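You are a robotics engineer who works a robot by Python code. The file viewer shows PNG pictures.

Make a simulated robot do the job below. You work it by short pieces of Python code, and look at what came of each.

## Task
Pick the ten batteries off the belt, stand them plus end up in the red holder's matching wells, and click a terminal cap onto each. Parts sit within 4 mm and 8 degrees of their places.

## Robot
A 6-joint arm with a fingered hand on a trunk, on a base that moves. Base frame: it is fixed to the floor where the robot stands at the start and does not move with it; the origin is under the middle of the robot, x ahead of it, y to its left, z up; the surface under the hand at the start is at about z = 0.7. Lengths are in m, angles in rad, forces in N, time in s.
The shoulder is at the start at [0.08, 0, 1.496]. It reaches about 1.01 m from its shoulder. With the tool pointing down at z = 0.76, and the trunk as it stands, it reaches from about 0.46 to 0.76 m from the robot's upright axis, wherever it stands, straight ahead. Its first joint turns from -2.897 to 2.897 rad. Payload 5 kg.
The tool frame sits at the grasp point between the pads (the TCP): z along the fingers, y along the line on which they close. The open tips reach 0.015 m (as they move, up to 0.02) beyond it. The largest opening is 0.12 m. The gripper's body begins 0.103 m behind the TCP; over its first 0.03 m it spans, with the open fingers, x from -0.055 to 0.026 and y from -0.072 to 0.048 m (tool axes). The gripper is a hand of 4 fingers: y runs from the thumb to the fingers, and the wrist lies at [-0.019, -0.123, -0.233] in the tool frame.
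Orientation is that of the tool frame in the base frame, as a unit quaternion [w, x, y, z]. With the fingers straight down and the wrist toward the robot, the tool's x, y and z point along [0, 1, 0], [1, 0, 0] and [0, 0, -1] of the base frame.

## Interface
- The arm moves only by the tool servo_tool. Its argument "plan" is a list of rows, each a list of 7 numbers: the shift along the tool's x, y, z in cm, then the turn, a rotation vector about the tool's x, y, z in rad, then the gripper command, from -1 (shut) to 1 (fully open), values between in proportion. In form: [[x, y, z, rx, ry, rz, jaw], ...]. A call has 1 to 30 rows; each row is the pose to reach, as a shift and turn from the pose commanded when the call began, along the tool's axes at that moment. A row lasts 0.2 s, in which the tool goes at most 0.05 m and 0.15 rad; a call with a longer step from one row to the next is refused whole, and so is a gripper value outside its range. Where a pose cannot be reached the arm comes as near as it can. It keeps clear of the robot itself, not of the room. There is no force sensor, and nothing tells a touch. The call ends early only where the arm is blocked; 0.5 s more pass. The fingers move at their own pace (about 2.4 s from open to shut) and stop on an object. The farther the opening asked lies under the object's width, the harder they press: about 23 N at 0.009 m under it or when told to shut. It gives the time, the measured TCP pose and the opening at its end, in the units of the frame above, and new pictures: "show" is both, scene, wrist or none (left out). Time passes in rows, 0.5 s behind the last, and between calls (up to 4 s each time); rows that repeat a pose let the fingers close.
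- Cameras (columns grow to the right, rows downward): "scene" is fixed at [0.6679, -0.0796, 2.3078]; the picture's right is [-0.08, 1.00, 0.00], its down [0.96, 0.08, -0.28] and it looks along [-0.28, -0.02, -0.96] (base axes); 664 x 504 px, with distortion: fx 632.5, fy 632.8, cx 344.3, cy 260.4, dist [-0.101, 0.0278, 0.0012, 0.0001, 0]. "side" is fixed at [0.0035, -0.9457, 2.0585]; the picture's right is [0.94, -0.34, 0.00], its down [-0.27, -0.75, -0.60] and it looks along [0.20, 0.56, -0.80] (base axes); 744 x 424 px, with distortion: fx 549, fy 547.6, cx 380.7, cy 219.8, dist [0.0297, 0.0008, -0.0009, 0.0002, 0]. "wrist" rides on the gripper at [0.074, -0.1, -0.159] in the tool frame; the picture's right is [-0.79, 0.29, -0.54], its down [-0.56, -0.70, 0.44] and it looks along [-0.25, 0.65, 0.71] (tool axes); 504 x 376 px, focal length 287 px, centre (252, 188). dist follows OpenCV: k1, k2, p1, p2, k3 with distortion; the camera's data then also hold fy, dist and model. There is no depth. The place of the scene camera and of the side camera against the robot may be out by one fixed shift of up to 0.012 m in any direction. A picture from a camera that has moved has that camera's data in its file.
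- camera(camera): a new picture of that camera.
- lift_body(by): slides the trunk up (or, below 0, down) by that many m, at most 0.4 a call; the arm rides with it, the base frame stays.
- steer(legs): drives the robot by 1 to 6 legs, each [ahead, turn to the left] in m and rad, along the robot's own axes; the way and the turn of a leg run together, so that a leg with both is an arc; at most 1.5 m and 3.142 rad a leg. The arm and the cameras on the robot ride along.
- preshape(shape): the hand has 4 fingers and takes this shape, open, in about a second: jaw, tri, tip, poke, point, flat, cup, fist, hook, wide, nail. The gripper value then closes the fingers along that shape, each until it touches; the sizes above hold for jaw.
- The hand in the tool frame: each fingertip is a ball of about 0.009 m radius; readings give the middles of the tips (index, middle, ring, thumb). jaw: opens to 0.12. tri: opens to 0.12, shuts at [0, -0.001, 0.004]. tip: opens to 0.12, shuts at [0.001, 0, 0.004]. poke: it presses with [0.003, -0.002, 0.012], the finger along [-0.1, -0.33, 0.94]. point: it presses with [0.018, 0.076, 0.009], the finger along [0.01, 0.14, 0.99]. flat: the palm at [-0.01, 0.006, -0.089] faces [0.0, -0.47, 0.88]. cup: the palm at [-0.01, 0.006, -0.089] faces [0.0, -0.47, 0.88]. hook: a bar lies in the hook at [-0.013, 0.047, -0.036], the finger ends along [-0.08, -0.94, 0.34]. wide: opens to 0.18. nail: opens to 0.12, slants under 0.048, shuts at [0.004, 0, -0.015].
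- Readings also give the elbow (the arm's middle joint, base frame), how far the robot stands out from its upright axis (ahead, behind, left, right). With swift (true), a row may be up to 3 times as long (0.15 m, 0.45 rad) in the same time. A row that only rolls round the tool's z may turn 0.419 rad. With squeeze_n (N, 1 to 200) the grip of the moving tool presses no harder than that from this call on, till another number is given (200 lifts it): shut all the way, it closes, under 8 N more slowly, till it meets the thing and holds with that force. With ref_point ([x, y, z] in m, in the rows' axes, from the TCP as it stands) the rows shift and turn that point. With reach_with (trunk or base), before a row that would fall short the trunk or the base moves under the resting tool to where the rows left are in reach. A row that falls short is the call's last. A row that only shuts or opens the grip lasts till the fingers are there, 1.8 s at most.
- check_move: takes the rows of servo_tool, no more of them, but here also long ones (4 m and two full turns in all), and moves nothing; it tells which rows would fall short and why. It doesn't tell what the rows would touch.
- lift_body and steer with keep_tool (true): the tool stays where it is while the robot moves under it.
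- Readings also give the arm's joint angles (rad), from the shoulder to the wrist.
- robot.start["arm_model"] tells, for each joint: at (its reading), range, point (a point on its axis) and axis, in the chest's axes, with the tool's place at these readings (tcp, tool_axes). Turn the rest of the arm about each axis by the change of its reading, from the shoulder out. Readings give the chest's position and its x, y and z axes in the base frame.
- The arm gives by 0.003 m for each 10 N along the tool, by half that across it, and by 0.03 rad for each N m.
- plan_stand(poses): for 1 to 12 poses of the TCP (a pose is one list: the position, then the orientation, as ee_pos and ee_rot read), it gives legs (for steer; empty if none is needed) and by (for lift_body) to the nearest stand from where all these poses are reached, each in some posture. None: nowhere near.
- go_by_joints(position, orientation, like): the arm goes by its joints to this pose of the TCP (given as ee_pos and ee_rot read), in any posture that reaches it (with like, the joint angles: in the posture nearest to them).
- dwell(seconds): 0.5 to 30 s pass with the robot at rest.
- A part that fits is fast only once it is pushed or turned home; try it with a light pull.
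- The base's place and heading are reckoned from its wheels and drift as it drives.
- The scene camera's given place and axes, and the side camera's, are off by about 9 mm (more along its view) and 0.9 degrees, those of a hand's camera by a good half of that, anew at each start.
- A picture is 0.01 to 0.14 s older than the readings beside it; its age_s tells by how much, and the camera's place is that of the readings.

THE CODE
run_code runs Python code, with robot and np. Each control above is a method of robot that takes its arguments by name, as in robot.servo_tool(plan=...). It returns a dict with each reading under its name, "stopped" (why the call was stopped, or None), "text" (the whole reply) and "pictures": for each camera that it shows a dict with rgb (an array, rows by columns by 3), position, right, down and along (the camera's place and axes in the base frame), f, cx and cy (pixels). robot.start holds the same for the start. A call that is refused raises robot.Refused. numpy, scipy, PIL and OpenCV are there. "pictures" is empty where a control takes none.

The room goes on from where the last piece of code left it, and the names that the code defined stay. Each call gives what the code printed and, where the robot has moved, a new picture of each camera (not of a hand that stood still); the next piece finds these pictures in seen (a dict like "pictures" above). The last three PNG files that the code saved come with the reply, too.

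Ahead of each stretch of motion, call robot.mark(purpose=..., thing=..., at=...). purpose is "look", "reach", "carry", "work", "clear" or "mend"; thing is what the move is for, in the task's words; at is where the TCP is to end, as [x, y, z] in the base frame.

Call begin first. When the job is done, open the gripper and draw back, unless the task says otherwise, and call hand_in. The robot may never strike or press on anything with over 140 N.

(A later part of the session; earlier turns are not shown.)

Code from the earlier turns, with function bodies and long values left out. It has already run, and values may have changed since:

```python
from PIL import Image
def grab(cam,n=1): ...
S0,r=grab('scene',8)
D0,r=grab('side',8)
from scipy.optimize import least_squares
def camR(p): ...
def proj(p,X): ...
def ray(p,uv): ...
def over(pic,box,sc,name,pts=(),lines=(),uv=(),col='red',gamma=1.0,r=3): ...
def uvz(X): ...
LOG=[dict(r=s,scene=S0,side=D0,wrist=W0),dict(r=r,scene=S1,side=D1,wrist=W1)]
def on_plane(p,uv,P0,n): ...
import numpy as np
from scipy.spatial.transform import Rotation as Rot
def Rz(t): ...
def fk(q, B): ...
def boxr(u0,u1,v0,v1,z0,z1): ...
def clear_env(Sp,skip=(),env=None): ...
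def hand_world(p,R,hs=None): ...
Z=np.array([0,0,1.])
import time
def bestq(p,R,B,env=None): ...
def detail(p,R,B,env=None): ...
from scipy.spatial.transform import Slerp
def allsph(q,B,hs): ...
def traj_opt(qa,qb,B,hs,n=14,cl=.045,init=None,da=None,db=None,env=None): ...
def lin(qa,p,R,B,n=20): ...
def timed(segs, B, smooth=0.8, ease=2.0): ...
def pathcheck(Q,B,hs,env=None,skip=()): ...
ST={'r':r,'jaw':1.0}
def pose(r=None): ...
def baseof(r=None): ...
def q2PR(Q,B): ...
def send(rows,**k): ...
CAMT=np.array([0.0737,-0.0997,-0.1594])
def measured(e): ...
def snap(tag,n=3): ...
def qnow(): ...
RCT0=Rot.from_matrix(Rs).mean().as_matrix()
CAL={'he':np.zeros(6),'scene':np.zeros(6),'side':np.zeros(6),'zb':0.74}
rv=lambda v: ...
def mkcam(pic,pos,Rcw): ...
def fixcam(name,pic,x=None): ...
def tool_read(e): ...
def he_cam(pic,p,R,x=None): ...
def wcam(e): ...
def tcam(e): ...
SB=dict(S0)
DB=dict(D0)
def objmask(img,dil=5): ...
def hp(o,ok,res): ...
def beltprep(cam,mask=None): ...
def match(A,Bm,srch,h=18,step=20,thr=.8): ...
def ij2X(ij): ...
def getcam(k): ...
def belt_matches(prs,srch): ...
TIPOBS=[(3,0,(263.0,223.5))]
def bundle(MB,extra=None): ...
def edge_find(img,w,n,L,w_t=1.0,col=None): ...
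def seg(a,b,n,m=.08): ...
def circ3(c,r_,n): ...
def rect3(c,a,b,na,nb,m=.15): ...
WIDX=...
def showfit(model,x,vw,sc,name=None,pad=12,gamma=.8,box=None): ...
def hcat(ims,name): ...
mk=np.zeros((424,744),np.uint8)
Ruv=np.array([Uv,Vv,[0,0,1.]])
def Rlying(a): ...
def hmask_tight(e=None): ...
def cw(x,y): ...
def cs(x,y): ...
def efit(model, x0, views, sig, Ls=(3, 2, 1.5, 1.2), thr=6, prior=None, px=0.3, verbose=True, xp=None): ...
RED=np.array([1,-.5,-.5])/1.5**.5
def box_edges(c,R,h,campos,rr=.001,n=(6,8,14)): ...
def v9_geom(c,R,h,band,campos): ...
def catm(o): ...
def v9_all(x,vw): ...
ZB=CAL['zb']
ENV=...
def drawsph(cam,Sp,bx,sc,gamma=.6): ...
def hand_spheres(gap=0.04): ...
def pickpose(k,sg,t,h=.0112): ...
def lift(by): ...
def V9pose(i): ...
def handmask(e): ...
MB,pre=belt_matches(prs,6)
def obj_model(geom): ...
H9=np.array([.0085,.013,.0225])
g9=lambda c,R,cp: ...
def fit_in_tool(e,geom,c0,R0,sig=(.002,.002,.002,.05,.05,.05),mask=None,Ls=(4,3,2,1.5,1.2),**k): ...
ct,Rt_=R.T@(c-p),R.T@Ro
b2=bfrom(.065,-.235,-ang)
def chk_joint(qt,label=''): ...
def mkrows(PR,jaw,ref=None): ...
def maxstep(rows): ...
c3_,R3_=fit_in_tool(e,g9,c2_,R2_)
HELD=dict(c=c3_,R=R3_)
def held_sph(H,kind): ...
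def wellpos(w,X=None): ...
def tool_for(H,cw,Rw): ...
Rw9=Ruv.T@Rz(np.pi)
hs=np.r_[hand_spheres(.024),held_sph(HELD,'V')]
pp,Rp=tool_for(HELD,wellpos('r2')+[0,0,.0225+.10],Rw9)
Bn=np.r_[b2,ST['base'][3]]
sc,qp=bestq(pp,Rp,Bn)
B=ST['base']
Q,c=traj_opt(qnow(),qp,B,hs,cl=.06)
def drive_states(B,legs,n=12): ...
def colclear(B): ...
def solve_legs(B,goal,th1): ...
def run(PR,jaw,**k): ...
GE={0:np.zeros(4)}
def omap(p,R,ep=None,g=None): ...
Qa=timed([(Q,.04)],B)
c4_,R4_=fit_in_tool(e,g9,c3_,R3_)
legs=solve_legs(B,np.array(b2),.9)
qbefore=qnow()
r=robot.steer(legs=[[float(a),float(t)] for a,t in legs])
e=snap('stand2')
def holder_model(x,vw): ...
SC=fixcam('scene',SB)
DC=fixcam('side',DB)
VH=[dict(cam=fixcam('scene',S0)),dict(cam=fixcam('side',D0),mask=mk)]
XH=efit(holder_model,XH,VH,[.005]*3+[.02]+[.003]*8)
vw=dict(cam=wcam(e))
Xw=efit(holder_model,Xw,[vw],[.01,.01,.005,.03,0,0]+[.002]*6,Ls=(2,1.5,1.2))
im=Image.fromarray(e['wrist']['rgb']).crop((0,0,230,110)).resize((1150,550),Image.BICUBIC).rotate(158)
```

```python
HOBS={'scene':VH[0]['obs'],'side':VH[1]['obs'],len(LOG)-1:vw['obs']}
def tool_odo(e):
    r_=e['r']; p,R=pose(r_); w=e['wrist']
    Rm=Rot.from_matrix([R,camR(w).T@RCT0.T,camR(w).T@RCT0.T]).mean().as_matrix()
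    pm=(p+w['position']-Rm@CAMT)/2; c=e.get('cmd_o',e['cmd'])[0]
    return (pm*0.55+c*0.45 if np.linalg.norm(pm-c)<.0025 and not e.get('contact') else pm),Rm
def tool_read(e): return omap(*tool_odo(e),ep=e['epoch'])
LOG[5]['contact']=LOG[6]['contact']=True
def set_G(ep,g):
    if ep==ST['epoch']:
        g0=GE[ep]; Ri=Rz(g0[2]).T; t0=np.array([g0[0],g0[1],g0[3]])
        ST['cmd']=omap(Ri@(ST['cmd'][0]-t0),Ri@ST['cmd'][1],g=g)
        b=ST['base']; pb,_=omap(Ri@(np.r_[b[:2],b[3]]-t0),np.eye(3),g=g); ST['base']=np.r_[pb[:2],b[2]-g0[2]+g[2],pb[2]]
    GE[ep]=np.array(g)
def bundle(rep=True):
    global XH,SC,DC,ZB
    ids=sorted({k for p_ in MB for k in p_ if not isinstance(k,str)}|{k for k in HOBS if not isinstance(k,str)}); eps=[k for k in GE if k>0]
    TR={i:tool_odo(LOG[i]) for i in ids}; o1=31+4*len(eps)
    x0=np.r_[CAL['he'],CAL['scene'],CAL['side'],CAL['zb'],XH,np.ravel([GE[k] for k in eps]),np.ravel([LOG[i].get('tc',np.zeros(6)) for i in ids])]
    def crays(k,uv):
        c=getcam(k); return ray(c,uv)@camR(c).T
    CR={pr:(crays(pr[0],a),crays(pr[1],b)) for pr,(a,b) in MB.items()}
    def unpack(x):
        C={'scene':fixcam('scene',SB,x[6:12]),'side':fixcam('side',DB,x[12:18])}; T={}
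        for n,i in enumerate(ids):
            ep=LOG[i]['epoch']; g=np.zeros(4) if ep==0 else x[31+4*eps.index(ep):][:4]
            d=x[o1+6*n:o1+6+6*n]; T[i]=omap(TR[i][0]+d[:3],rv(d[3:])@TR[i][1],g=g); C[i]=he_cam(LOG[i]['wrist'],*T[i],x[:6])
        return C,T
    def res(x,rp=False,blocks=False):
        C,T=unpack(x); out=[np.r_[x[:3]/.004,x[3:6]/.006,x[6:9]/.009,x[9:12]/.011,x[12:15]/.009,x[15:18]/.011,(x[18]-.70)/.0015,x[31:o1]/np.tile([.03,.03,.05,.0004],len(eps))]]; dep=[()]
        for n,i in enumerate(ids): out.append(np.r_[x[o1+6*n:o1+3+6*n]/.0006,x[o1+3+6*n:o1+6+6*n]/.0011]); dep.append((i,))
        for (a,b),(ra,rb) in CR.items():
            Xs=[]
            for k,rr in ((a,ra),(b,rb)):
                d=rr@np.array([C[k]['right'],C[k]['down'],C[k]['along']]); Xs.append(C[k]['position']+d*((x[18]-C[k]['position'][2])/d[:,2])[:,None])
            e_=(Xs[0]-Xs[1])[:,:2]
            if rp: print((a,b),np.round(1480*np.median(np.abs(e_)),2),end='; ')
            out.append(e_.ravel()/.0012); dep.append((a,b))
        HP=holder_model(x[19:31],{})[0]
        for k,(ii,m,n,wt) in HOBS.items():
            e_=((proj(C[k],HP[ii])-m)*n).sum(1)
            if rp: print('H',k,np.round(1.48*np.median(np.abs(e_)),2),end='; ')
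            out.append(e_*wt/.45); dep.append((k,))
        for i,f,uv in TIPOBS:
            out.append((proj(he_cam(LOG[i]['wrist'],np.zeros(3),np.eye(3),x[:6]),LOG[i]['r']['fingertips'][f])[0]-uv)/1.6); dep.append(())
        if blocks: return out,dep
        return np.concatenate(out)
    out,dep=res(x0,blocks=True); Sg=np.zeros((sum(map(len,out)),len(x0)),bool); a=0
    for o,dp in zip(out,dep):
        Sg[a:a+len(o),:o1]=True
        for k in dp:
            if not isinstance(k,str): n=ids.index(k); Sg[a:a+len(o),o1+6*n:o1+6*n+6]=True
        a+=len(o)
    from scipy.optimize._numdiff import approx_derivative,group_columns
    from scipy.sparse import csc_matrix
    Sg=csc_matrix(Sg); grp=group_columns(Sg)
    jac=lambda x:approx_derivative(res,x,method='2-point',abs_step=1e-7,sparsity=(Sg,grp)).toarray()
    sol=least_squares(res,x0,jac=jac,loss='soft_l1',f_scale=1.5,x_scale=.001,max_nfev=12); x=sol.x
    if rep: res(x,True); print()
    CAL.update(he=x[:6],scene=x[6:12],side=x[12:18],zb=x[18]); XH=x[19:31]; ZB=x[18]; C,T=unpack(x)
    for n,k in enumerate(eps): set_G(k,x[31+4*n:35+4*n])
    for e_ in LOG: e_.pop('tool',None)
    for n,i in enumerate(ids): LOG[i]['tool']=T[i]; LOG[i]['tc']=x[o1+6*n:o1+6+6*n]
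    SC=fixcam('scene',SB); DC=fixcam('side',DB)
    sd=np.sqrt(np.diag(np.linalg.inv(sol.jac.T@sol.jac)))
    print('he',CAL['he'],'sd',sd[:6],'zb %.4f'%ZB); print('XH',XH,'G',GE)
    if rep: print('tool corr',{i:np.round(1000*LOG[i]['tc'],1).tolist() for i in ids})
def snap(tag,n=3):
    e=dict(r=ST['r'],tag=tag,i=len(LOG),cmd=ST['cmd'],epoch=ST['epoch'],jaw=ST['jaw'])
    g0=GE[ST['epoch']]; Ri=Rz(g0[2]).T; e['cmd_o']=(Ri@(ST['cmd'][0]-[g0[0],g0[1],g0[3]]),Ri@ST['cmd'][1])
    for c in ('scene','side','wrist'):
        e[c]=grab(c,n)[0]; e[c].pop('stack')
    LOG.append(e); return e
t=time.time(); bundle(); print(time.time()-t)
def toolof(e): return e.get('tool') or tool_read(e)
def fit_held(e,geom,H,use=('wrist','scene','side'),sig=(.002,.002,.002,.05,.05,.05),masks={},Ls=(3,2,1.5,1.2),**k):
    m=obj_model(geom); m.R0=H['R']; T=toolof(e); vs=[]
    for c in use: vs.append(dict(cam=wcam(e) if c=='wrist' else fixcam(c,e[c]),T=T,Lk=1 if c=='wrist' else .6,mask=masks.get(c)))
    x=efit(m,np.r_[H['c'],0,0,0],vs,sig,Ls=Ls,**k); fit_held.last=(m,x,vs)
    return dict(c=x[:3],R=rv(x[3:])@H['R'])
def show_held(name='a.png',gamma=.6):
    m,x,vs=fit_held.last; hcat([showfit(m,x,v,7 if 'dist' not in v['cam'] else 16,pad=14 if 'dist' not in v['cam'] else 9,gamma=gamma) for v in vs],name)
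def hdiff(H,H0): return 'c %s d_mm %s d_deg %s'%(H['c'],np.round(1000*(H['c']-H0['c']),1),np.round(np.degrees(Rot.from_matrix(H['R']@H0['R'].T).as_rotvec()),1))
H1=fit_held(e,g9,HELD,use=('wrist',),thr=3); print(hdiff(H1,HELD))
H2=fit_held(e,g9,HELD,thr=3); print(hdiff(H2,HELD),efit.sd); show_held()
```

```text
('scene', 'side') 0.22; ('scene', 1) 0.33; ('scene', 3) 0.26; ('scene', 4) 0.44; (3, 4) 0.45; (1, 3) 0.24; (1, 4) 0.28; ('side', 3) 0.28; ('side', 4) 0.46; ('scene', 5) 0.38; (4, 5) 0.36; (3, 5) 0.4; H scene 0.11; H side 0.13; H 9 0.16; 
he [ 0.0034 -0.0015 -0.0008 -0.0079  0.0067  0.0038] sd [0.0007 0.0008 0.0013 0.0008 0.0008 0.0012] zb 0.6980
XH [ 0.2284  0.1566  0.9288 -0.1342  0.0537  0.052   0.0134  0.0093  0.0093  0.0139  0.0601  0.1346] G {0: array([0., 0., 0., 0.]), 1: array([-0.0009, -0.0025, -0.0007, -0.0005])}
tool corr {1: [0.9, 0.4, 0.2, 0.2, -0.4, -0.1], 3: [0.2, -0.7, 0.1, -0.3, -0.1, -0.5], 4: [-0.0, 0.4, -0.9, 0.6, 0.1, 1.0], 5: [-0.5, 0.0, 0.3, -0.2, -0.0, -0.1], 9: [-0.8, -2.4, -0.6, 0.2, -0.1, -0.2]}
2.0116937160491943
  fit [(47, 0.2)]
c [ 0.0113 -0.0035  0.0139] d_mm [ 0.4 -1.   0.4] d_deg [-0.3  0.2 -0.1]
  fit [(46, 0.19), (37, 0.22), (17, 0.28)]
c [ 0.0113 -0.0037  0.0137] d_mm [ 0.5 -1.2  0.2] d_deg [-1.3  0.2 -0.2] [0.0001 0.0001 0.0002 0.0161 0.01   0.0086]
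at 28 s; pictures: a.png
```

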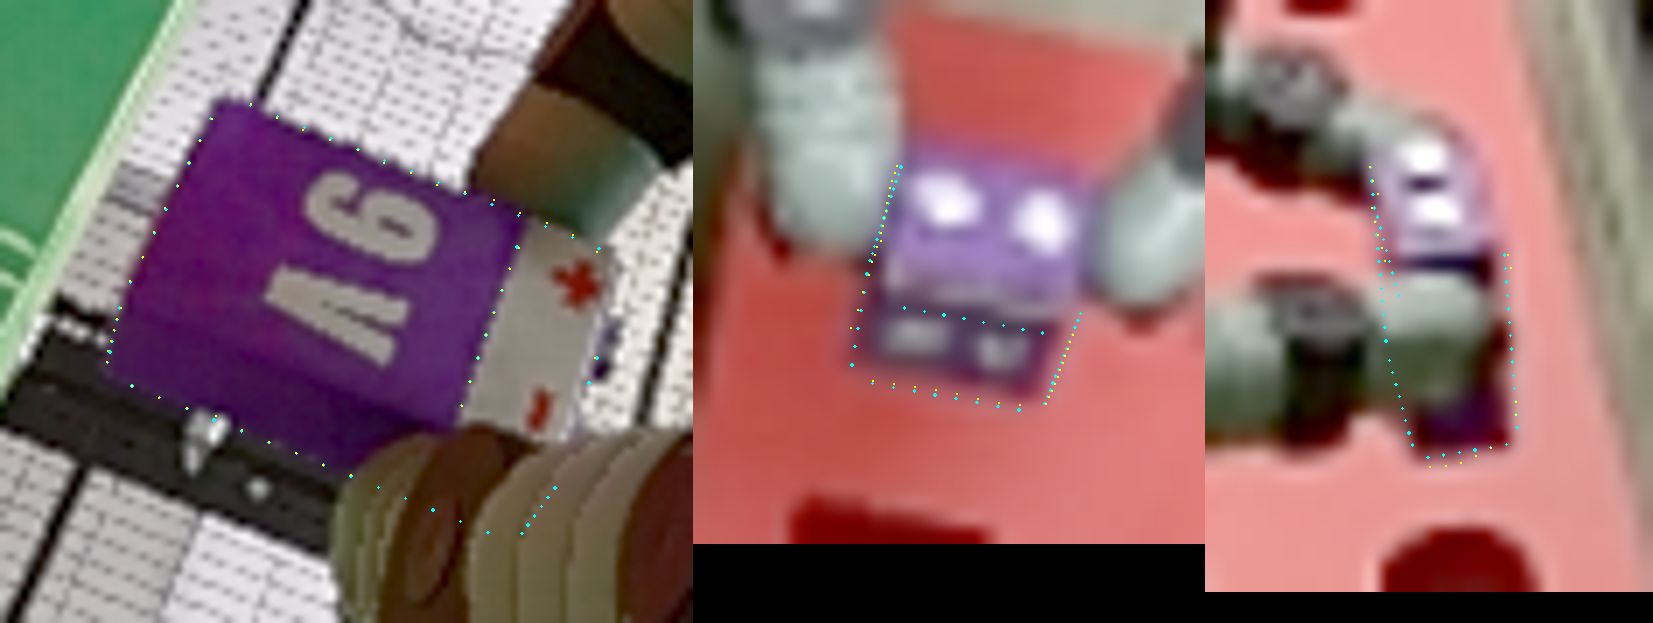

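```python
class _S: pass
_ls=least_squares
def gn(res,x0,jac,nprior,it=8,fs=1.5):
    x=x0.copy()
    for i in range(it):
        r_=res(x); J=jac(x); w=1/np.sqrt(1+(r_/fs)**2); w[:nprior]=1
        Hh=J.T@(J*w[:,None]); dx=-np.linalg.solve(Hh+1e-3*np.eye(len(x)),J.T@(w*r_)); x=x+dx
        if np.abs(dx).max()<2e-5: break
    s_=_S(); s_.x=x; s_.jac=J*np.sqrt(w)[:,None]; return s_
def bundle(rep=True):
    global XH,SC,DC,ZB
    ids=sorted({k for p_ in MB for k in p_ if not isinstance(k,str)}|{k for k in HOBS if not isinstance(k,str)}); eps=[k for k in GE if k>0]
    TR={i:tool_odo(LOG[i]) for i in ids}; o1=31+4*len(eps)
    x0=np.r_[CAL['he'],CAL['scene'],CAL['side'],CAL['zb'],XH,np.ravel([GE[k] for k in eps]),np.ravel([LOG[i].get('tc',np.zeros(6)) for i in ids])]
    def crays(k,uv):
        c=getcam(k); return ray(c,uv)@camR(c).T
    CR={pr:(crays(pr[0],a),crays(pr[1],b)) for pr,(a,b) in MB.items()}
    def unpack(x):
        C={'scene':fixcam('scene',SB,x[6:12]),'side':fixcam('side',DB,x[12:18])}; T={}
        for n,i in enumerate(ids):
            ep=LOG[i]['epoch']; g=np.zeros(4) if ep==0 else x[31+4*eps.index(ep):][:4]
            d=x[o1+6*n:o1+6+6*n]; T[i]=omap(TR[i][0]+d[:3],rv(d[3:])@TR[i][1],g=g); C[i]=he_cam(LOG[i]['wrist'],*T[i],x[:6])
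        return C,T
    def res(x,rp=False,blocks=False):
        C,T=unpack(x); out=[np.r_[x[:3]/.004,x[3:6]/.006,x[6:9]/.009,x[9:12]/.011,x[12:15]/.009,x[15:18]/.011,(x[18]-.70)/.0015,x[31:o1]/np.tile([.03,.03,.05,.0004],len(eps))]]; dep=[()]
        for n,i in enumerate(ids): out.append(np.r_[x[o1+6*n:o1+3+6*n]/.0006,x[o1+3+6*n:o1+6+6*n]/.0011]); dep.append((i,))
        for (a,b),(ra,rb) in CR.items():
            Xs=[]
            for k,rr in ((a,ra),(b,rb)):
                d=rr@np.array([C[k]['right'],C[k]['down'],C[k]['along']]); Xs.append(C[k]['position']+d*((x[18]-C[k]['position'][2])/d[:,2])[:,None])
            e_=(Xs[0]-Xs[1])[:,:2]
            if rp: print((a,b),np.round(1480*np.median(np.abs(e_)),2),end='; ')
            out.append(e_.ravel()/.0012); dep.append((a,b))
        HP=holder_model(x[19:31],{})[0]
        for k,(ii,m,n,wt) in HOBS.items():
            e_=((proj(C[k],HP[ii])-m)*n).sum(1)
            if rp: print('H',k,np.round(1.48*np.median(np.abs(e_)),2),end='; ')
            out.append(e_*wt/.45); dep.append((k,))
        for i,f,uv in TIPOBS:
            out.append((proj(he_cam(LOG[i]['wrist'],np.zeros(3),np.eye(3),x[:6]),LOG[i]['r']['fingertips'][f])[0]-uv)/1.6); dep.append(())
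        if blocks: return out,dep
        return np.concatenate(out)
    out,dep=res(x0,blocks=True); Sg=np.zeros((sum(map(len,out)),len(x0)),bool); a=0
    for o,dp in zip(out,dep):
        Sg[a:a+len(o),:o1]=True
        for k in dp:
            if not isinstance(k,str): n=ids.index(k); Sg[a:a+len(o),o1+6*n:o1+6*n+6]=True
        a+=len(o)
    from scipy.optimize._numdiff import approx_derivative,group_columns
    from scipy.sparse import csc_matrix
    Sg=csc_matrix(Sg); grp=group_columns(Sg)
    jac=lambda x:approx_derivative(res,x,method='2-point',abs_step=1e-7,sparsity=(Sg,grp)).toarray()
    sol=gn(res,x0,jac,len(out[0])); x=sol.x
    if rep: res(x,True); print()
    CAL.update(he=x[:6],scene=x[6:12],side=x[12:18],zb=x[18]); XH=x[19:31]; ZB=x[18]; C,T=unpack(x)
    for n,k in enumerate(eps): set_G(k,x[31+4*n:35+4*n])
    for e_ in LOG: e_.pop('tool',None)
    for n,i in enumerate(ids): LOG[i]['tool']=T[i]; LOG[i]['tc']=x[o1+6*n:o1+6+6*n]
    SC=fixcam('scene',SB); DC=fixcam('side',DB)
    sd=np.sqrt(np.diag(np.linalg.inv(sol.jac.T@sol.jac)))
    print('he',CAL['he'],'sd',sd[:6],'zb %.4f'%ZB); print('XH',XH,'G',GE)
    if rep: print('tool corr',{i:np.round(1000*LOG[i]['tc'],1).tolist() for i in ids})
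bundle()
e=LOG[-1]
H1=fit_held(e,g9,HELD,use=('wrist',),thr=3); print(hdiff(H1,HELD))
H0=fit_held(LOG[7],g9,HELD,use=('wrist',)); print('at lift',hdiff(H0,HELD))
H0=fit_held(LOG[7],g9,HELD); print('at lift 3 views',hdiff(H0,HELD))
H2=fit_held(e,g9,HELD,thr=3); print(hdiff(H2,HELD),efit.sd); show_held()
# depth of the wells from the scene picture: floor/wall boundary
over(SC,(400,215,480,280),14,'b.png',pts=np.vstack([circ3(wellpos(w)-[0,0,.02],.0135,24)[0] for w in ('c1','c2','c3')]+[rect3([0,0,0],.0095,.014,5,7)[0]@Rz(XH[3]).T+wellpos(w)-[0,0,.02] for w in ('r1','r2','r3')]),gamma=.6,col='cyan',r=1)
```

```text
('scene', 'side') 0.18; ('scene', 1) 0.13; ('scene', 3) 0.17; ('scene', 4) 0.2; (3, 4) 0.15; (1, 3) 0.19; (1, 4) 0.25; ('side', 3) 0.18; ('side', 4) 0.24; ('scene', 5) 0.34; (4, 5) 0.27; (3, 5) 0.28; H scene 0.09; H side 0.1; H 9 0.09; 
he [ 0.0036 -0.0004 -0.0016 -0.0082  0.0061  0.0043] sd [0.0006 0.0008 0.0012 0.0009 0.0007 0.0012] zb 0.6995
XH [ 0.2291  0.1556  0.9299 -0.1355  0.0539  0.052   0.0134  0.0093  0.0094  0.014   0.0602  0.1351] G {0: array([0., 0., 0., 0.]), 1: array([-0.0012, -0.0064, -0.0038, -0.    ])}
tool corr {1: [0.1, 0.0, 0.0, 0.0, -0.1, -0.2], 3: [0.1, -0.5, -0.4, -0.9, 0.1, -1.0], 4: [-0.1, 0.2, -0.0, 1.5, -0.5, 2.8], 5: [-0.1, 0.2, 0.6, -1.3, -0.5, -0.4], 9: [-0.0, -0.0, -0.1, -0.0, -0.7, 0.0]}
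  fit [(47, 0.16)]
c [ 0.0114 -0.0024  0.0131] d_mm [ 0.5  0.1 -0.4] d_deg [-0.6  0.3 -0.3]
  fit [(47, 0.07)]
at lift c [ 0.0114 -0.0026  0.0124] d_mm [ 0.5 -0.1 -1.1] d_deg [ 0.  -0.1  0. ]
  fit [(47, 0.05), (39, 0.14), (24, 0.14)]
at lift 3 views c [ 0.0114 -0.0025  0.0125] d_mm [ 0.5 -0.  -1. ] d_deg [ 0.2  0.3 -0.2]
  fit [(47, 0.25), (37, 0.24), (18, 0.29)]
c [ 0.0112 -0.0022  0.0135] d_mm [ 0.4  0.3 -0.1] d_deg [-0.9  0.1 -0. ] [0.0001 0.0001 0.0002 0.0163 0.0102 0.0087]
at 28 s; pictures: a.png, b.png
```

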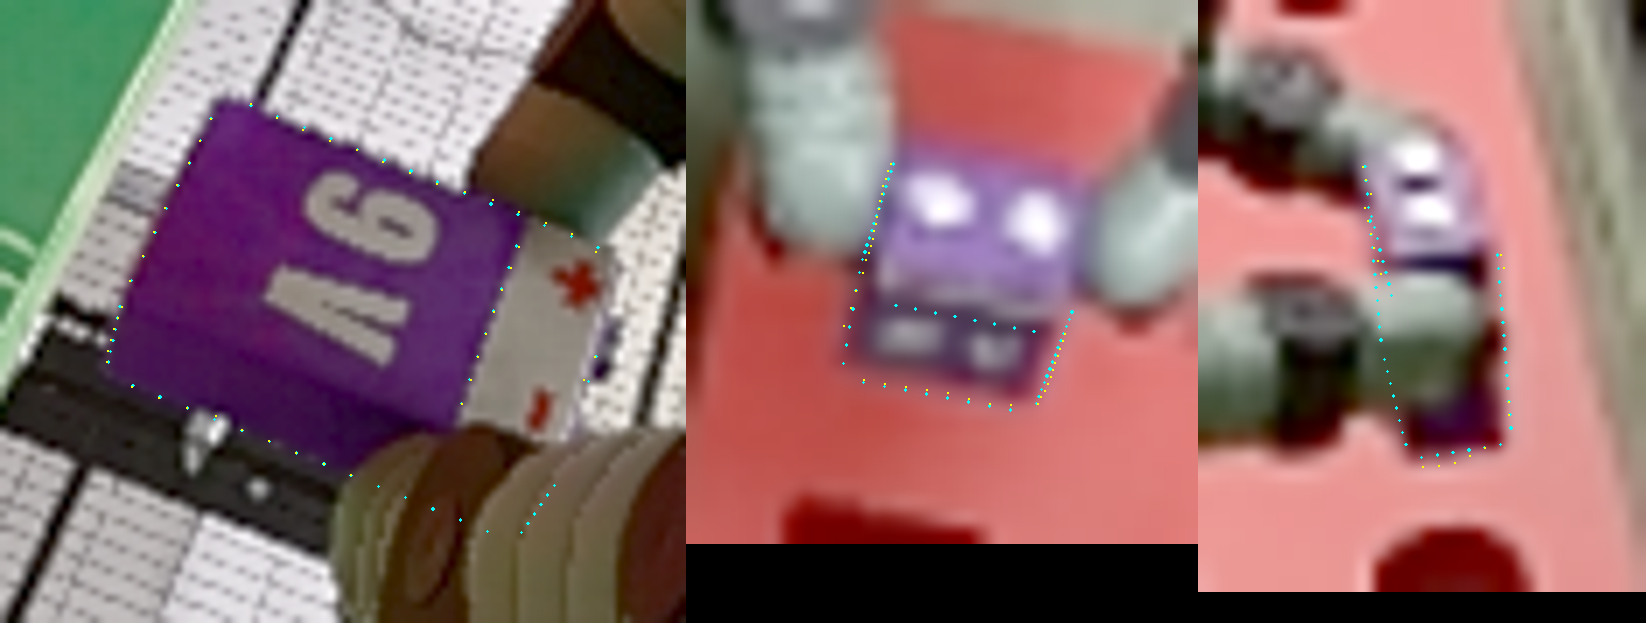

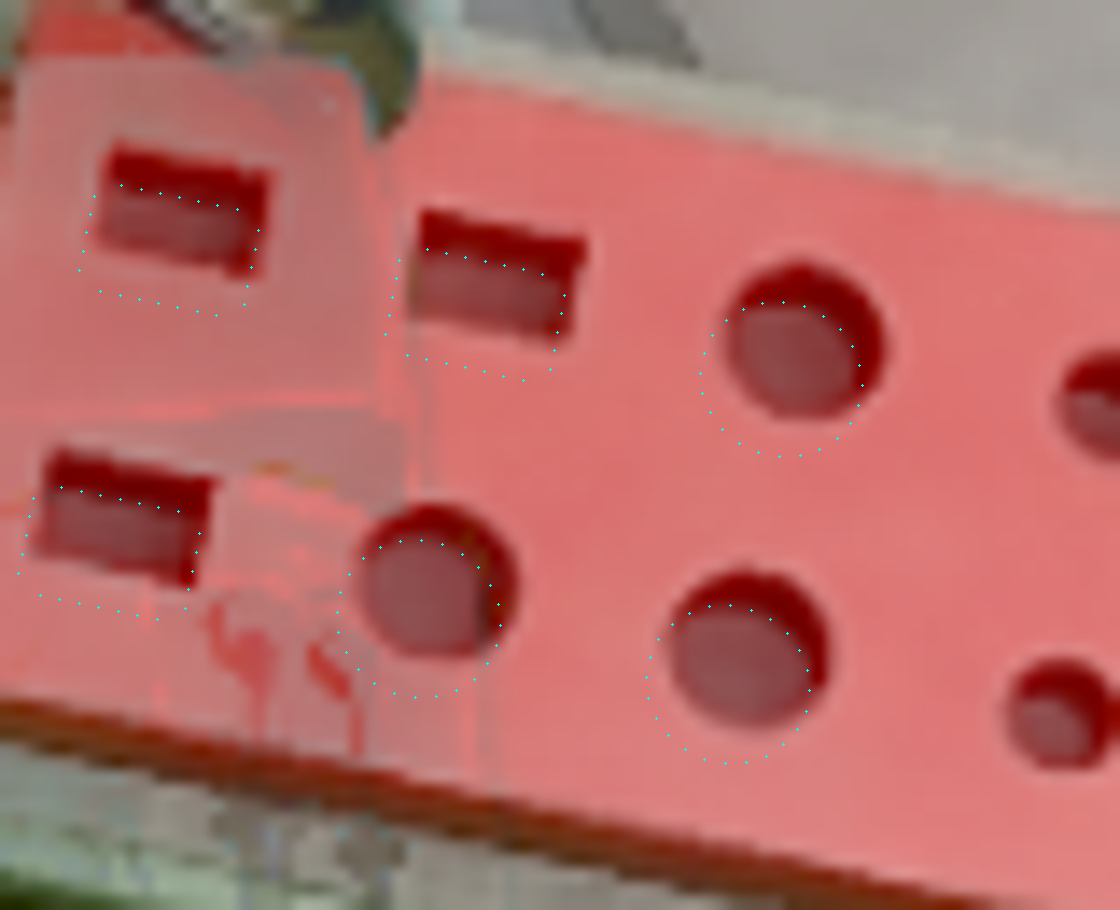

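```python
HELD=dict(c=np.array([.0113,-.0024,.0129]),R=Rot.from_matrix([H0['R'],H1['R'],H2['R']]).mean().as_matrix())
ang=-XH[3]; Uv=np.array([np.cos(ang),-np.sin(ang),0]); Vv=np.array([np.sin(ang),np.cos(ang),0]); Ruv=np.array([Uv,Vv,[0,0,1.]])
HU,HV,HZ=uvz(XH[:3]); WELL={k:tuple(uvz(wellpos(k))[:2]) for k in WIDX}; ENV['holder']=boxr(HU-.06,HU+.06,HV-.135,HV+.135,.89,HZ)
def occluded(Pp,campos,Sp):
    if Sp is None or len(Sp)==0: return np.zeros(len(Pp),bool)
    d=Pp-campos; L=np.linalg.norm(d,axis=1); d=d/L[:,None]; s_=Sp[:,:3]-campos
    t=d@s_.T; dist2=(s_**2).sum(1)[None]-t**2
    return ((dist2<Sp[:,3]**2)&(t>.035)&(t<L[:,None]-.003)).any(1)
def with_occ(model):
    def m(x,vw):
        o=list(model(x,vw))
        if vw.get('occ') is not None:
            key=id(vw['cam']),x.tobytes()
            if vw.get('_n')!=len(o[0]) or np.abs(vw['_x']-x).max()>5e-4: vw['_occ']=occluded(o[0],vw['cam']['position'],vw['occ']); vw['_x']=x.copy(); vw['_n']=len(o[0])
            o[2]=o[2]&~vw['_occ']
        return tuple(o)
    return m
Rw9=Ruv.T@Rz(np.pi); B=ST['base']
pp,Rp=tool_for(HELD,wellpos('r2')+[0,0,.0225+.008],Rw9); print(detail(pp,Rp,B))
hs=np.r_[hand_spheres(.024),held_sph(HELD,'V')]
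Q1=lin(qnow(),pp+[0,0,.03],Rp,B); Q2=lin(Q1[-1],pp,Rp,B); Qa=timed([(Q1,.025),(Q2,.012)],B); print(pathcheck(Qa,B,hs))
pe,Re=tool_for(HELD,wellpos('r2')+[0,0,.0225-.02],Rw9); print('at depth',clear_env(hand_world(pe,Re,hand_spheres(.036))))
run(q2PR(Qa,B),-1); e=snap('r2 hover'); print(np.round(1000*(np.array(measured(e))-e['cmd_o'][0]),1).tolist())
H2=fit_held(e,g9,HELD,thr=3); print(hdiff(H2,HELD),efit.sd); show_held()
showfit(holder_model,XH,dict(cam=wcam(e)),4,'b.png',box=(0,60,300,376),gamma=.6)
```

```text
sc 1.42 z 1.51 q [-1.82 -0.42  0.    1.97 -1.28 -1.17  0.11] env 0.059 cbox/7 col 0.047
rows 7 arm (0.055, 'cbox', 7, 1) hand (0.006, 'holder', 54, 6) col 0.044 jm 0.34 q4min 1.97 |q6|min 1.17
at depth (0.0053456549750062286, 'holder', 9)
t 29.7 stop None pos [0.2323 0.059  0.9755] gap 0.0187 q [-1.82 -0.42  0.    1.96 -1.29 -1.16  0.11] chest [-0.0487 -0.227   1.5073] tips [[0.0015, 0.0167, 0.005], [0.0009, -0.023, 0.0044]]
 err mm [-2.4 -0.9  0.1] deg [-0.11 -0.11  0.07]
[[-2.4, -0.9, 0.1], [-0.1, -1.2, -0.2]]
  fit [(46, 0.27), (42, 0.19), (11, 0.15)]
c [ 0.0112 -0.002   0.0135] d_mm [-0.1  0.4  0.6] d_deg [-1.6  0.   0. ] [0.0001 0.0001 0.0002 0.0143 0.0086 0.0079]
at 30 s; pictures: scene, wrist, side, a.png, b.png
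```

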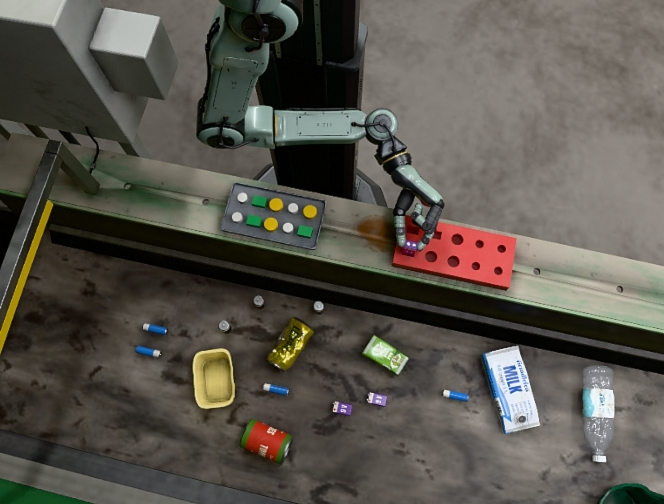

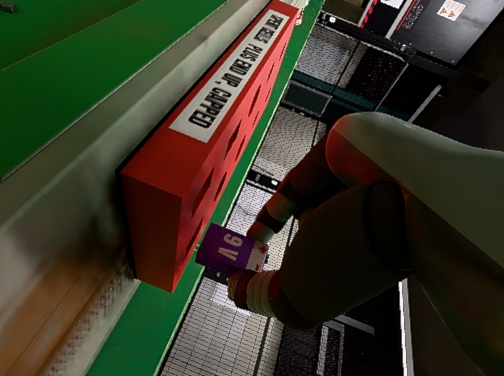

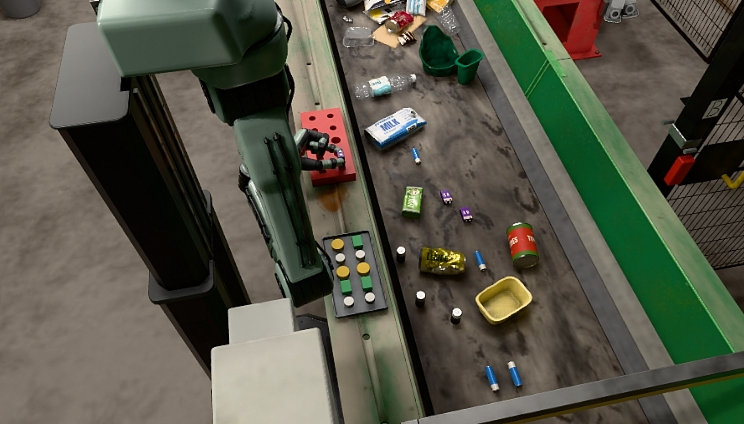

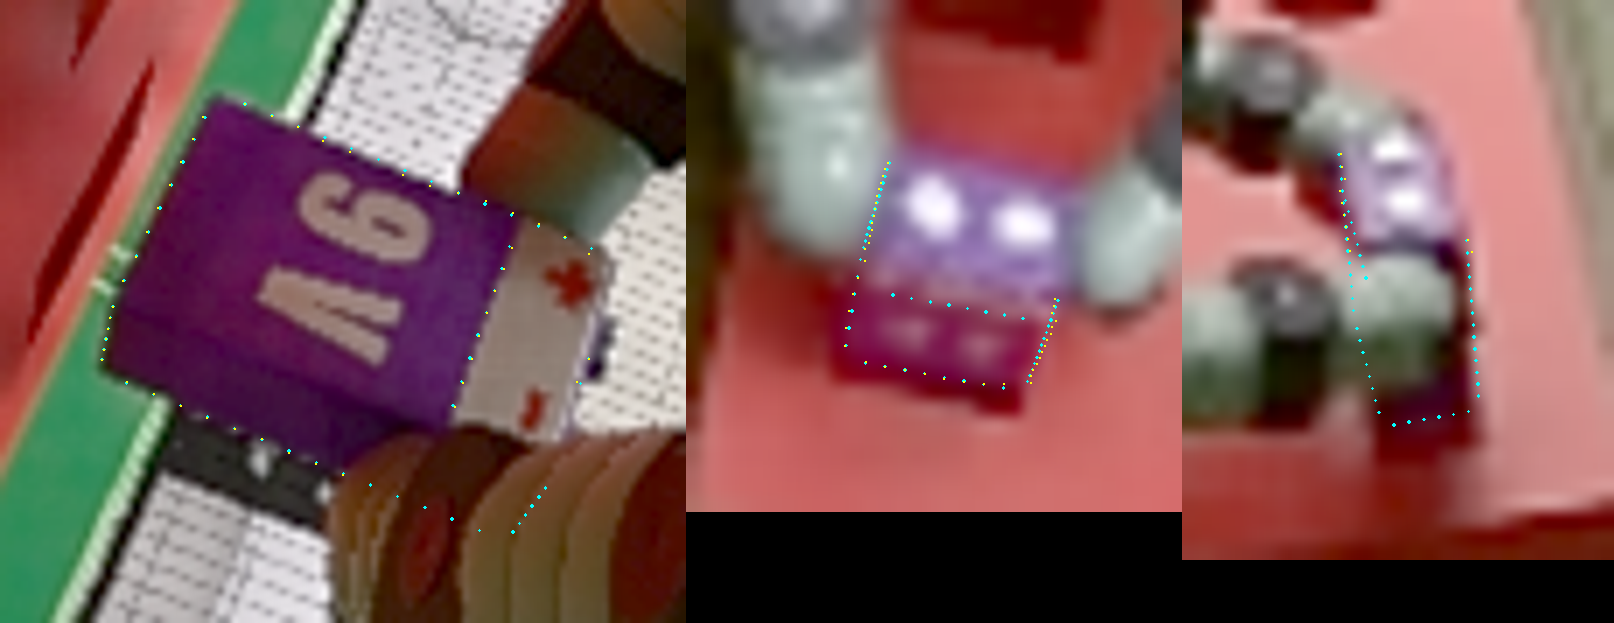

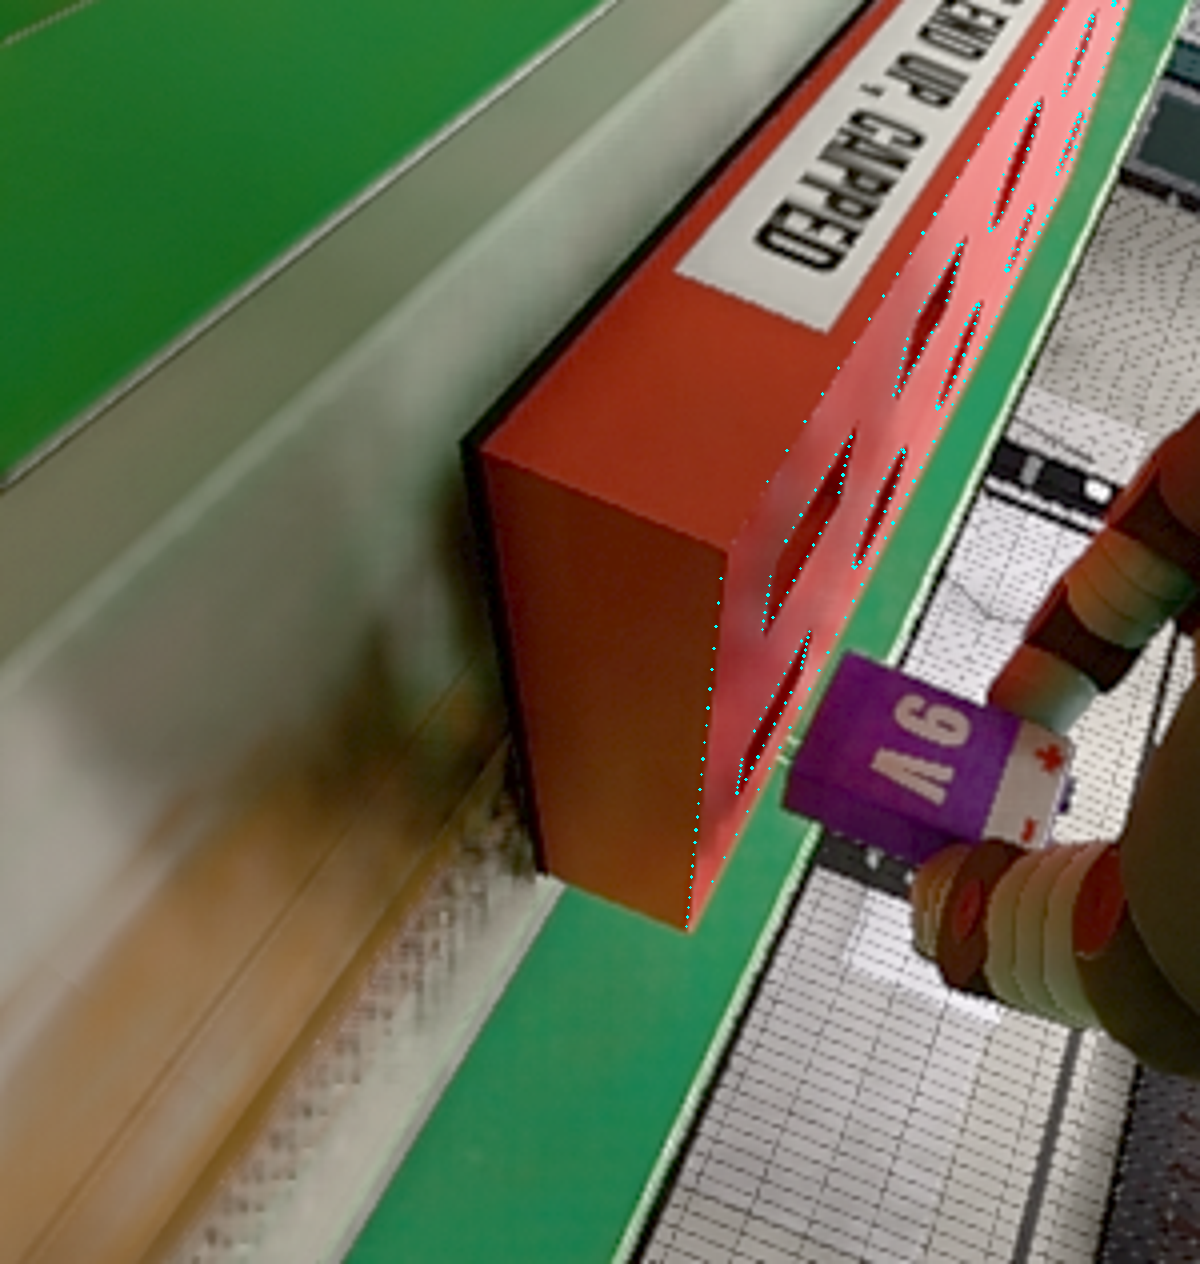

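```python
HX=np.array([.027,-.1,.1,.005,.025])
def holder_full(x,vw,hx=None):
    hx=HX if hx is None else hx; a,b=x[10],x[11]; R=Rz(x[3])
    cl=R.T@(vw['cam']['position']-x[:3]) if 'cam' in vw else np.zeros(3)
    o=list(holder_model(x,vw)); L=[]
    n0=148; side_vis=np.r_[np.full(24,cl[1]<-b),np.full(50,cl[0]>a),np.full(24,cl[1]>b),np.full(50,cl[0]<-a)]
    o[4]=o[4].copy(); o[4][:n0][side_vis]=np.array([.8,.42,.42])
    if cl[2]<.035: o[2]=o[2].copy(); o[2][n0:]&=cl[2]>.035
    def add(p0,p1,n,vis,O,col,m=.1):
        Pp,T=seg(p0,p1,n,m); L.append((Pp,T,np.full(n,bool(vis)),np.tile(np.array(O,float),(n,1)),np.tile(np.array(col,float),(n,1))))
    h=hx[0]; fv={(0,-1):cl[0]<-a-.02,(0,1):cl[0]>a+.02,(1,-1):cl[1]<-b-.02,(1,1):cl[1]>b+.02}
    for s_ in (-1,1):
        add([s_*a,-b,-h],[s_*a,b,-h],30,fv[0,s_],-Z,[1,0,0],.03); add([-a,s_*b,-h],[a,s_*b,-h],16,fv[1,s_],-Z,[1,0,0],.05)
        for t_ in (-1,1):
            va,vb=s_*cl[0]>a,t_*cl[1]>b
            add([s_*a,t_*b,-h],[s_*a,t_*b,0],10,va!=vb and (fv[0,s_] or fv[1,t_]),[0,t_,0] if va else [s_,0,0],RED,.15)
    add([-a,-b,-h],[-a,-b,0],10,fv[0,-1] and fv[1,-1],[1,0,0],[1,0,0],.15)
    f=fv[0,-1]; G_=[0,.7,.7]; a2=-a-.0003
    add([a2,hx[1],-hx[3]],[a2,hx[2],-hx[3]],30,f,Z,G_,.02); add([a2,hx[1],-hx[4]],[a2,hx[2],-hx[4]],30,f,-Z,G_,.02)
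    add([a2,hx[1],-hx[3]],[a2,hx[1],-hx[4]],10,f,[0,-1,0],G_); add([a2,hx[2],-hx[3]],[a2,hx[2],-hx[4]],10,f,[0,1,0],G_)
    Pp,T,V,O,C=catm(L); return catm([tuple(o),(Pp@R.T+x[:3],T@R.T,V,O@R.T,C)])
W10=wcam(e); Pn=wellpos('r1')-Uv*(.06-.027)
lab=on_plane(W10,[(676/4-.5,60+271/4-.5),(829/4-.5,60+332/4-.5),(483/4-.5,60+453/4-.5),(294.5,17.5)],Pn,Uv); print(uvz(lab)-[HU,HV,HZ])
l_=uvz(lab)-[HU,HV,HZ]; HX=np.array([-l_[2,2],l_[0,1],-l_[0,1],-l_[1,2],-l_[0,2]])
def camf_tool(e,o=0):
    T=toolof(e); return lambda x:he_cam(e['wrist'],T[0]+x[o:o+3],rv(x[o+3:o+6])@T[1])
v9_=dict(cam=wcam(LOG[9])); v10=dict(camf=camf_tool(e,5))
m=lambda x,vw:holder_full(XH,vw,x[:5])
x=efit(m,np.r_[HX,np.zeros(6)],[v9_,v10],[.003]*5+[.001]*3+[.002]*3,thr=4); print(x,efit.sd); HX=x[:5]
showfit(m,x,v10,4,'b.png',box=(100,0,320,310),gamma=.6)
_hm=holder_model
def holder_pts(x): return holder_full(x,{})[0]
import inspect
HOBS[9]=v9_['obs']; HOBS[10]=v10['obs']
holder_model_top=holder_model
```

```text
[[-0.06   -0.0988 -0.024 ]
 [-0.06   -0.0986 -0.0035]
 [-0.06   -0.1348 -0.0272]
 [-0.06    0.1094  0.0012]]
  fit [(465, 0.1), (291, 0.09)]
[ 0.0275 -0.1004  0.0974  0.0036  0.0239  0.0018  0.0002 -0.0008 -0.0009  0.0015 -0.0043] [0.     0.0001 0.0006 0.     0.     0.0001 0.0001 0.     0.0002 0.0004 0.0005]
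at 30 s; pictures: b.png
```

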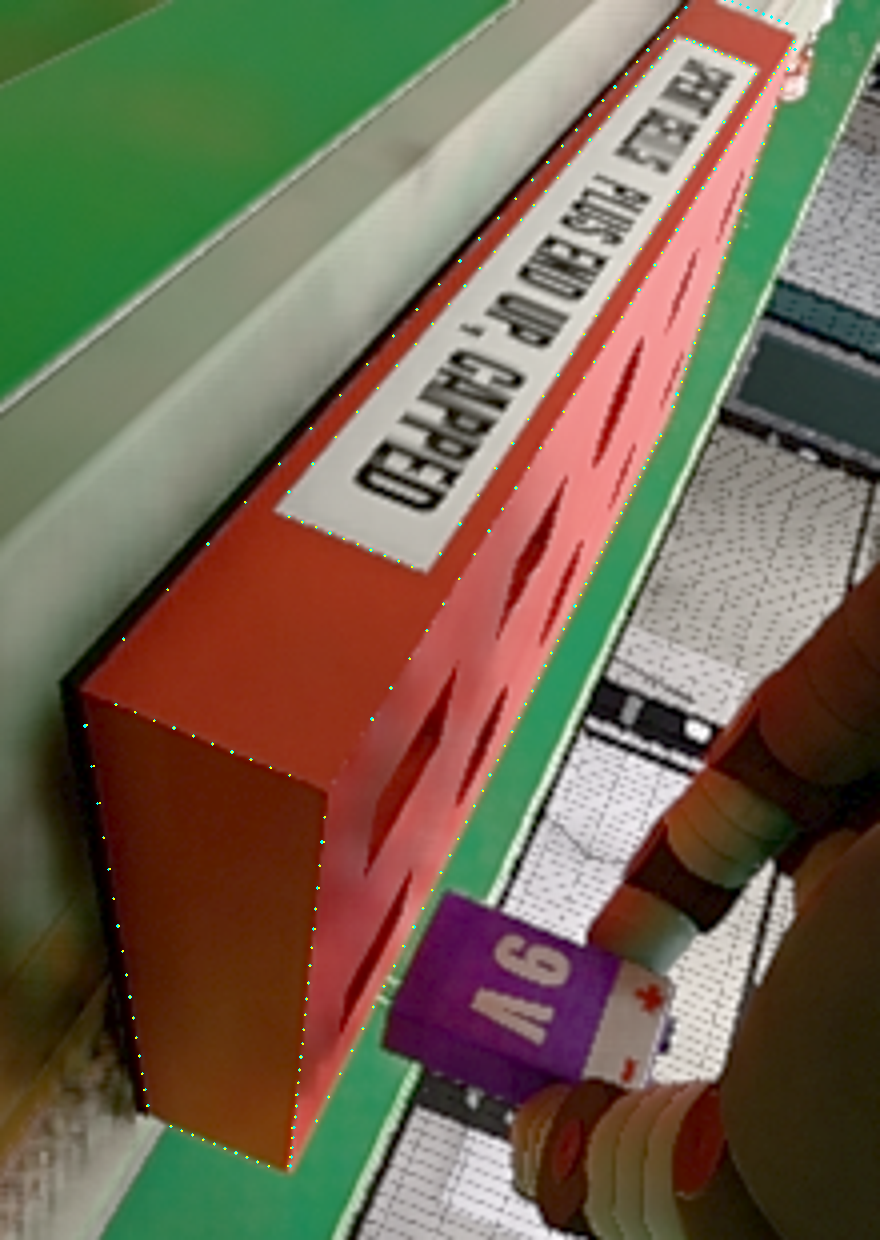

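```python
src_top=holder_model_top
def holder_model(x,vw,hx=None):
    if vw.get('_top'): return src_top(x,vw)
    v=dict(vw); v['_top']=True
    return holder_full(x,v,hx)
CAL['K']=np.zeros(3)
def he_cam(pic,p,R,x=None):
    x=CAL['he'] if x is None else x
    d=mkcam(pic,p+R@(CAMT+x[:3]),R@rv(x[3:])@RCT0); d['f']=286.7+CAL['K'][0]; d['cx']=252+CAL['K'][1]; d['cy']=188+CAL['K'][2]; return d
_gn=gn
def gn(res,x0,jac,nprior,**k):
    s_=_gn(res,x0,jac,nprior,**k); r_=res(s_.x); gn.cost=np.sum(2*2.25*(np.sqrt(1+r_**2/2.25)-1)); return s_
for K in ([0,0,0],[0,-.5,-.5],[0,-1,-1],[.7,-.5,-.5],[-.7,-.5,-.5],[0,-.5,.5],[0,.5,-.5]):
    CAL['K']=np.array(K,float); bundle(False); print(K,gn.cost,np.round(1000*LOG[4]['tc'],1),np.round(1000*LOG[10]['tc'],1))
```

```text
he [ 0.0035 -0.0003 -0.0018 -0.0081  0.0062  0.0035] sd [0.0006 0.0007 0.001  0.0008 0.0007 0.0008] zb 0.6997
XH [ 0.229   0.1553  0.9302 -0.1348  0.054   0.052   0.0134  0.0093  0.0094  0.014   0.0602  0.135 ] G {0: array([0., 0., 0., 0.]), 1: array([-0.0004, -0.0062, -0.0059, -0.0001])}
[0, 0, 0] 256.6217368330841 [-0.1  0.2 -0.   1.6 -0.5  2.8] [ 1.   0.1 -0.5 -0.2  0.9 -1.7]
he [ 0.0039 -0.     -0.0016 -0.0085  0.0072  0.0021] sd [0.0006 0.0007 0.001  0.0009 0.0007 0.0008] zb 0.6997
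XH [ 0.2291  0.1554  0.93   -0.1348  0.054   0.052   0.0134  0.0093  0.0094  0.0139  0.0603  0.135 ] G {0: array([0., 0., 0., 0.]), 1: array([-0.0002, -0.0063, -0.0061, -0.0001])}
[0, -0.5, -0.5] 259.7126281854521 [-0.1  0.2  0.   1.9 -0.1  2.9] [ 0.9  0.1 -0.5 -0.3  1.5 -1.7]
he [ 0.0043  0.0003 -0.0013 -0.0088  0.0082  0.0006] sd [0.0006 0.0007 0.001  0.0009 0.0007 0.0009] zb 0.6998
XH [ 0.2293  0.1554  0.9297 -0.1349  0.054   0.052   0.0134  0.0093  0.0094  0.0139  0.0603  0.1349] G {0: array([0., 0., 0., 0.]), 1: array([-0.0001, -0.0063, -0.0063, -0.0001])}
[0, -1, -1] 268.8038151514663 [-0.   0.2  0.1  2.1  0.2  3. ] [ 0.9  0.  -0.5 -0.4  2.2 -1.8]
he [ 0.0041 -0.0008 -0.0017 -0.0092  0.0075  0.0015] sd [0.0006 0.0007 0.001  0.0009 0.0006 0.0008] zb 0.6995
XH [ 0.2293  0.1552  0.9298 -0.1344  0.054   0.052   0.0134  0.0093  0.0094  0.014   0.0602  0.135 ] G {0: array([0., 0., 0., 0.]), 1: array([ 0.0001, -0.006 , -0.0062, -0.    ])}
[0.7, -0.5, -0.5] 261.3864289043498 [-0.   0.2  0.   1.9  0.1  3. ] [ 0.9  0.1 -0.4 -0.2  1.5 -1.8]
he [ 0.0037  0.0008 -0.0014 -0.0078  0.0069  0.0027] sd [0.0006 0.0007 0.001  0.0008 0.0007 0.0009] zb 0.6999
XH [ 0.2289  0.1555  0.9301 -0.1352  0.054   0.052   0.0134  0.0093  0.0094  0.0139  0.0603  0.135 ] G {0: array([0., 0., 0., 0.]), 1: array([-0.0006, -0.0065, -0.006 , -0.0001])}
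[-0.7, -0.5, -0.5] 266.972377547071 [-0.1  0.1  0.1  1.8 -0.3  2.7] [ 1.   0.1 -0.5 -0.4  1.5 -1.6]
he [ 0.0034 -0.0003 -0.0011 -0.0068  0.0066  0.0031] sd [0.0006 0.0007 0.001  0.0009 0.0007 0.0008] zb 0.6995
XH [ 0.2289  0.155   0.9302 -0.1343  0.0539  0.052   0.0134  0.0093  0.0094  0.014   0.0602  0.135 ] G {0: array([0., 0., 0., 0.]), 1: array([-0.0009, -0.0066, -0.0057, -0.    ])}
[0, -0.5, 0.5] 259.0589955122743 [-0.1  0.2  0.   1.8 -0.5  2.9] [ 1.   0.1 -0.5 -0.1  1.1 -1.6]
he [ 0.0037 -0.0003 -0.0025 -0.0095  0.0057  0.0039] sd [0.0006 0.0007 0.001  0.0008 0.0006 0.0008] zb 0.6999
XH [ 0.2291  0.1557  0.9302 -0.1352  0.054   0.052   0.0134  0.0093  0.0094  0.014   0.0603  0.135 ] G {0: array([0., 0., 0., 0.]), 1: array([ 0.0001, -0.0058, -0.0061, -0.0001])}
[0, 0.5, -0.5] 259.8575751344937 [-0.1  0.2 -0.   1.5 -0.4  2.6] [ 1.   0.2 -0.6 -0.4  0.8 -1.8]
at 30 s; pictures: none, as the robot has not moved
```

```python
CAL['K']=np.zeros(3); bundle(False)
def rel(e,H,w,half,T=None):
    p,R=T or toolof(e); c=p+R@H['c']; Rb=R@H['R']; foot=c-Rb[:,2]*half; d=Ruv@(foot-wellpos(w)); ax=Ruv@Rb[:,2]; xx=Ruv@Rb[:,0]
    return 'foot du,dv,dz mm %s lean deg %s yaw %.1f'%(np.round(1000*d,1),np.round(np.degrees(ax[:2]),1),np.degrees(np.arctan(xx[1]/xx[0])))
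e=LOG[10]
Hl=fit_held(LOG[7],g9,HELD,use=('wrist',)); print('lift est ',rel(e,Hl,'r2',.0225))
Ha=fit_held(e,g9,HELD,use=('wrist',),thr=3); print('wrist    ',rel(e,Ha,'r2',.0225))
Hb=fit_held(e,g9,HELD,thr=3); print('3 views  ',rel(e,Hb,'r2',.0225))
Hc=fit_held(e,g9,HELD,use=('scene',),thr=3,sig=(.002,.002,.002,.01,.01,.01)); print('scene    ',rel(e,Hc,'r2',.0225))
print('by cmd   ',rel(e,HELD,'r2',.0225,ST['cmd']), 'tool-cmd',1000*Ruv@(toolof(e)[0]-ST['cmd'][0]))
def wire(cam,bx,sc,H,T,w,gamma=.6):
    c=T[0]+T[1]@H['c']; R=T[1]@H['R']; K=lambda z:[c+R@np.array([a*H9[0],b*H9[1],z]) for a,b in((-1,-1),(1,-1),(1,1),(-1,1),(-1,-1))]
    Wl=[wellpos(w)+Rz(XH[3])@np.array([a*.0095,b*.014,0]) for a,b in((-1,-1),(1,-1),(1,1),(-1,1),(-1,-1))]
    return over(cam,bx,sc,None,lines=[K(.0225),K(-.0225),Wl],gamma=gamma)
hcat([wire(fixcam('scene',e['scene']),(395,232,427,264),24,HELD,toolof(e),'r2'),wire(fixcam('side',e['side']),(326,143,358,175),24,HELD,toolof(e),'r2')],'a.png')
```

```text
he [ 0.0035 -0.0003 -0.0018 -0.0081  0.0062  0.0035] sd [0.0006 0.0007 0.001  0.0008 0.0007 0.0008] zb 0.6997
XH [ 0.229   0.1553  0.9302 -0.1348  0.054   0.052   0.0134  0.0093  0.0094  0.014   0.0602  0.135 ] G {0: array([0., 0., 0., 0.]), 1: array([-0.0004, -0.0062, -0.0059, -0.0001])}
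  fit [(47, 0.07)]
lift est  foot du,dv,dz mm [ 0.7 -0.4  7.3] lean deg [-0.3  0.1] yaw -0.4
  fit [(44, 0.23)]
wrist     foot du,dv,dz mm [ 0.7 -0.3  7.1] lean deg [-0.1 -0.1] yaw 2.7
  fit [(44, 0.22), (42, 0.29), (11, 0.11)]
3 views   foot du,dv,dz mm [ 0.4 -0.3  7.1] lean deg [-0.  -0.2] yaw 2.4
  fit [(42, 0.2)]
scene     foot du,dv,dz mm [ 0.1 -0.   7.9] lean deg [-0.1 -0.4] yaw 0.2
by cmd    foot du,dv,dz mm [0.8 0.1 7.7] lean deg [-0.  0.] yaw -0.1 tool-cmd [ 0.3362 -0.3486 -0.527 ]
at 30 s; pictures: a.png
```

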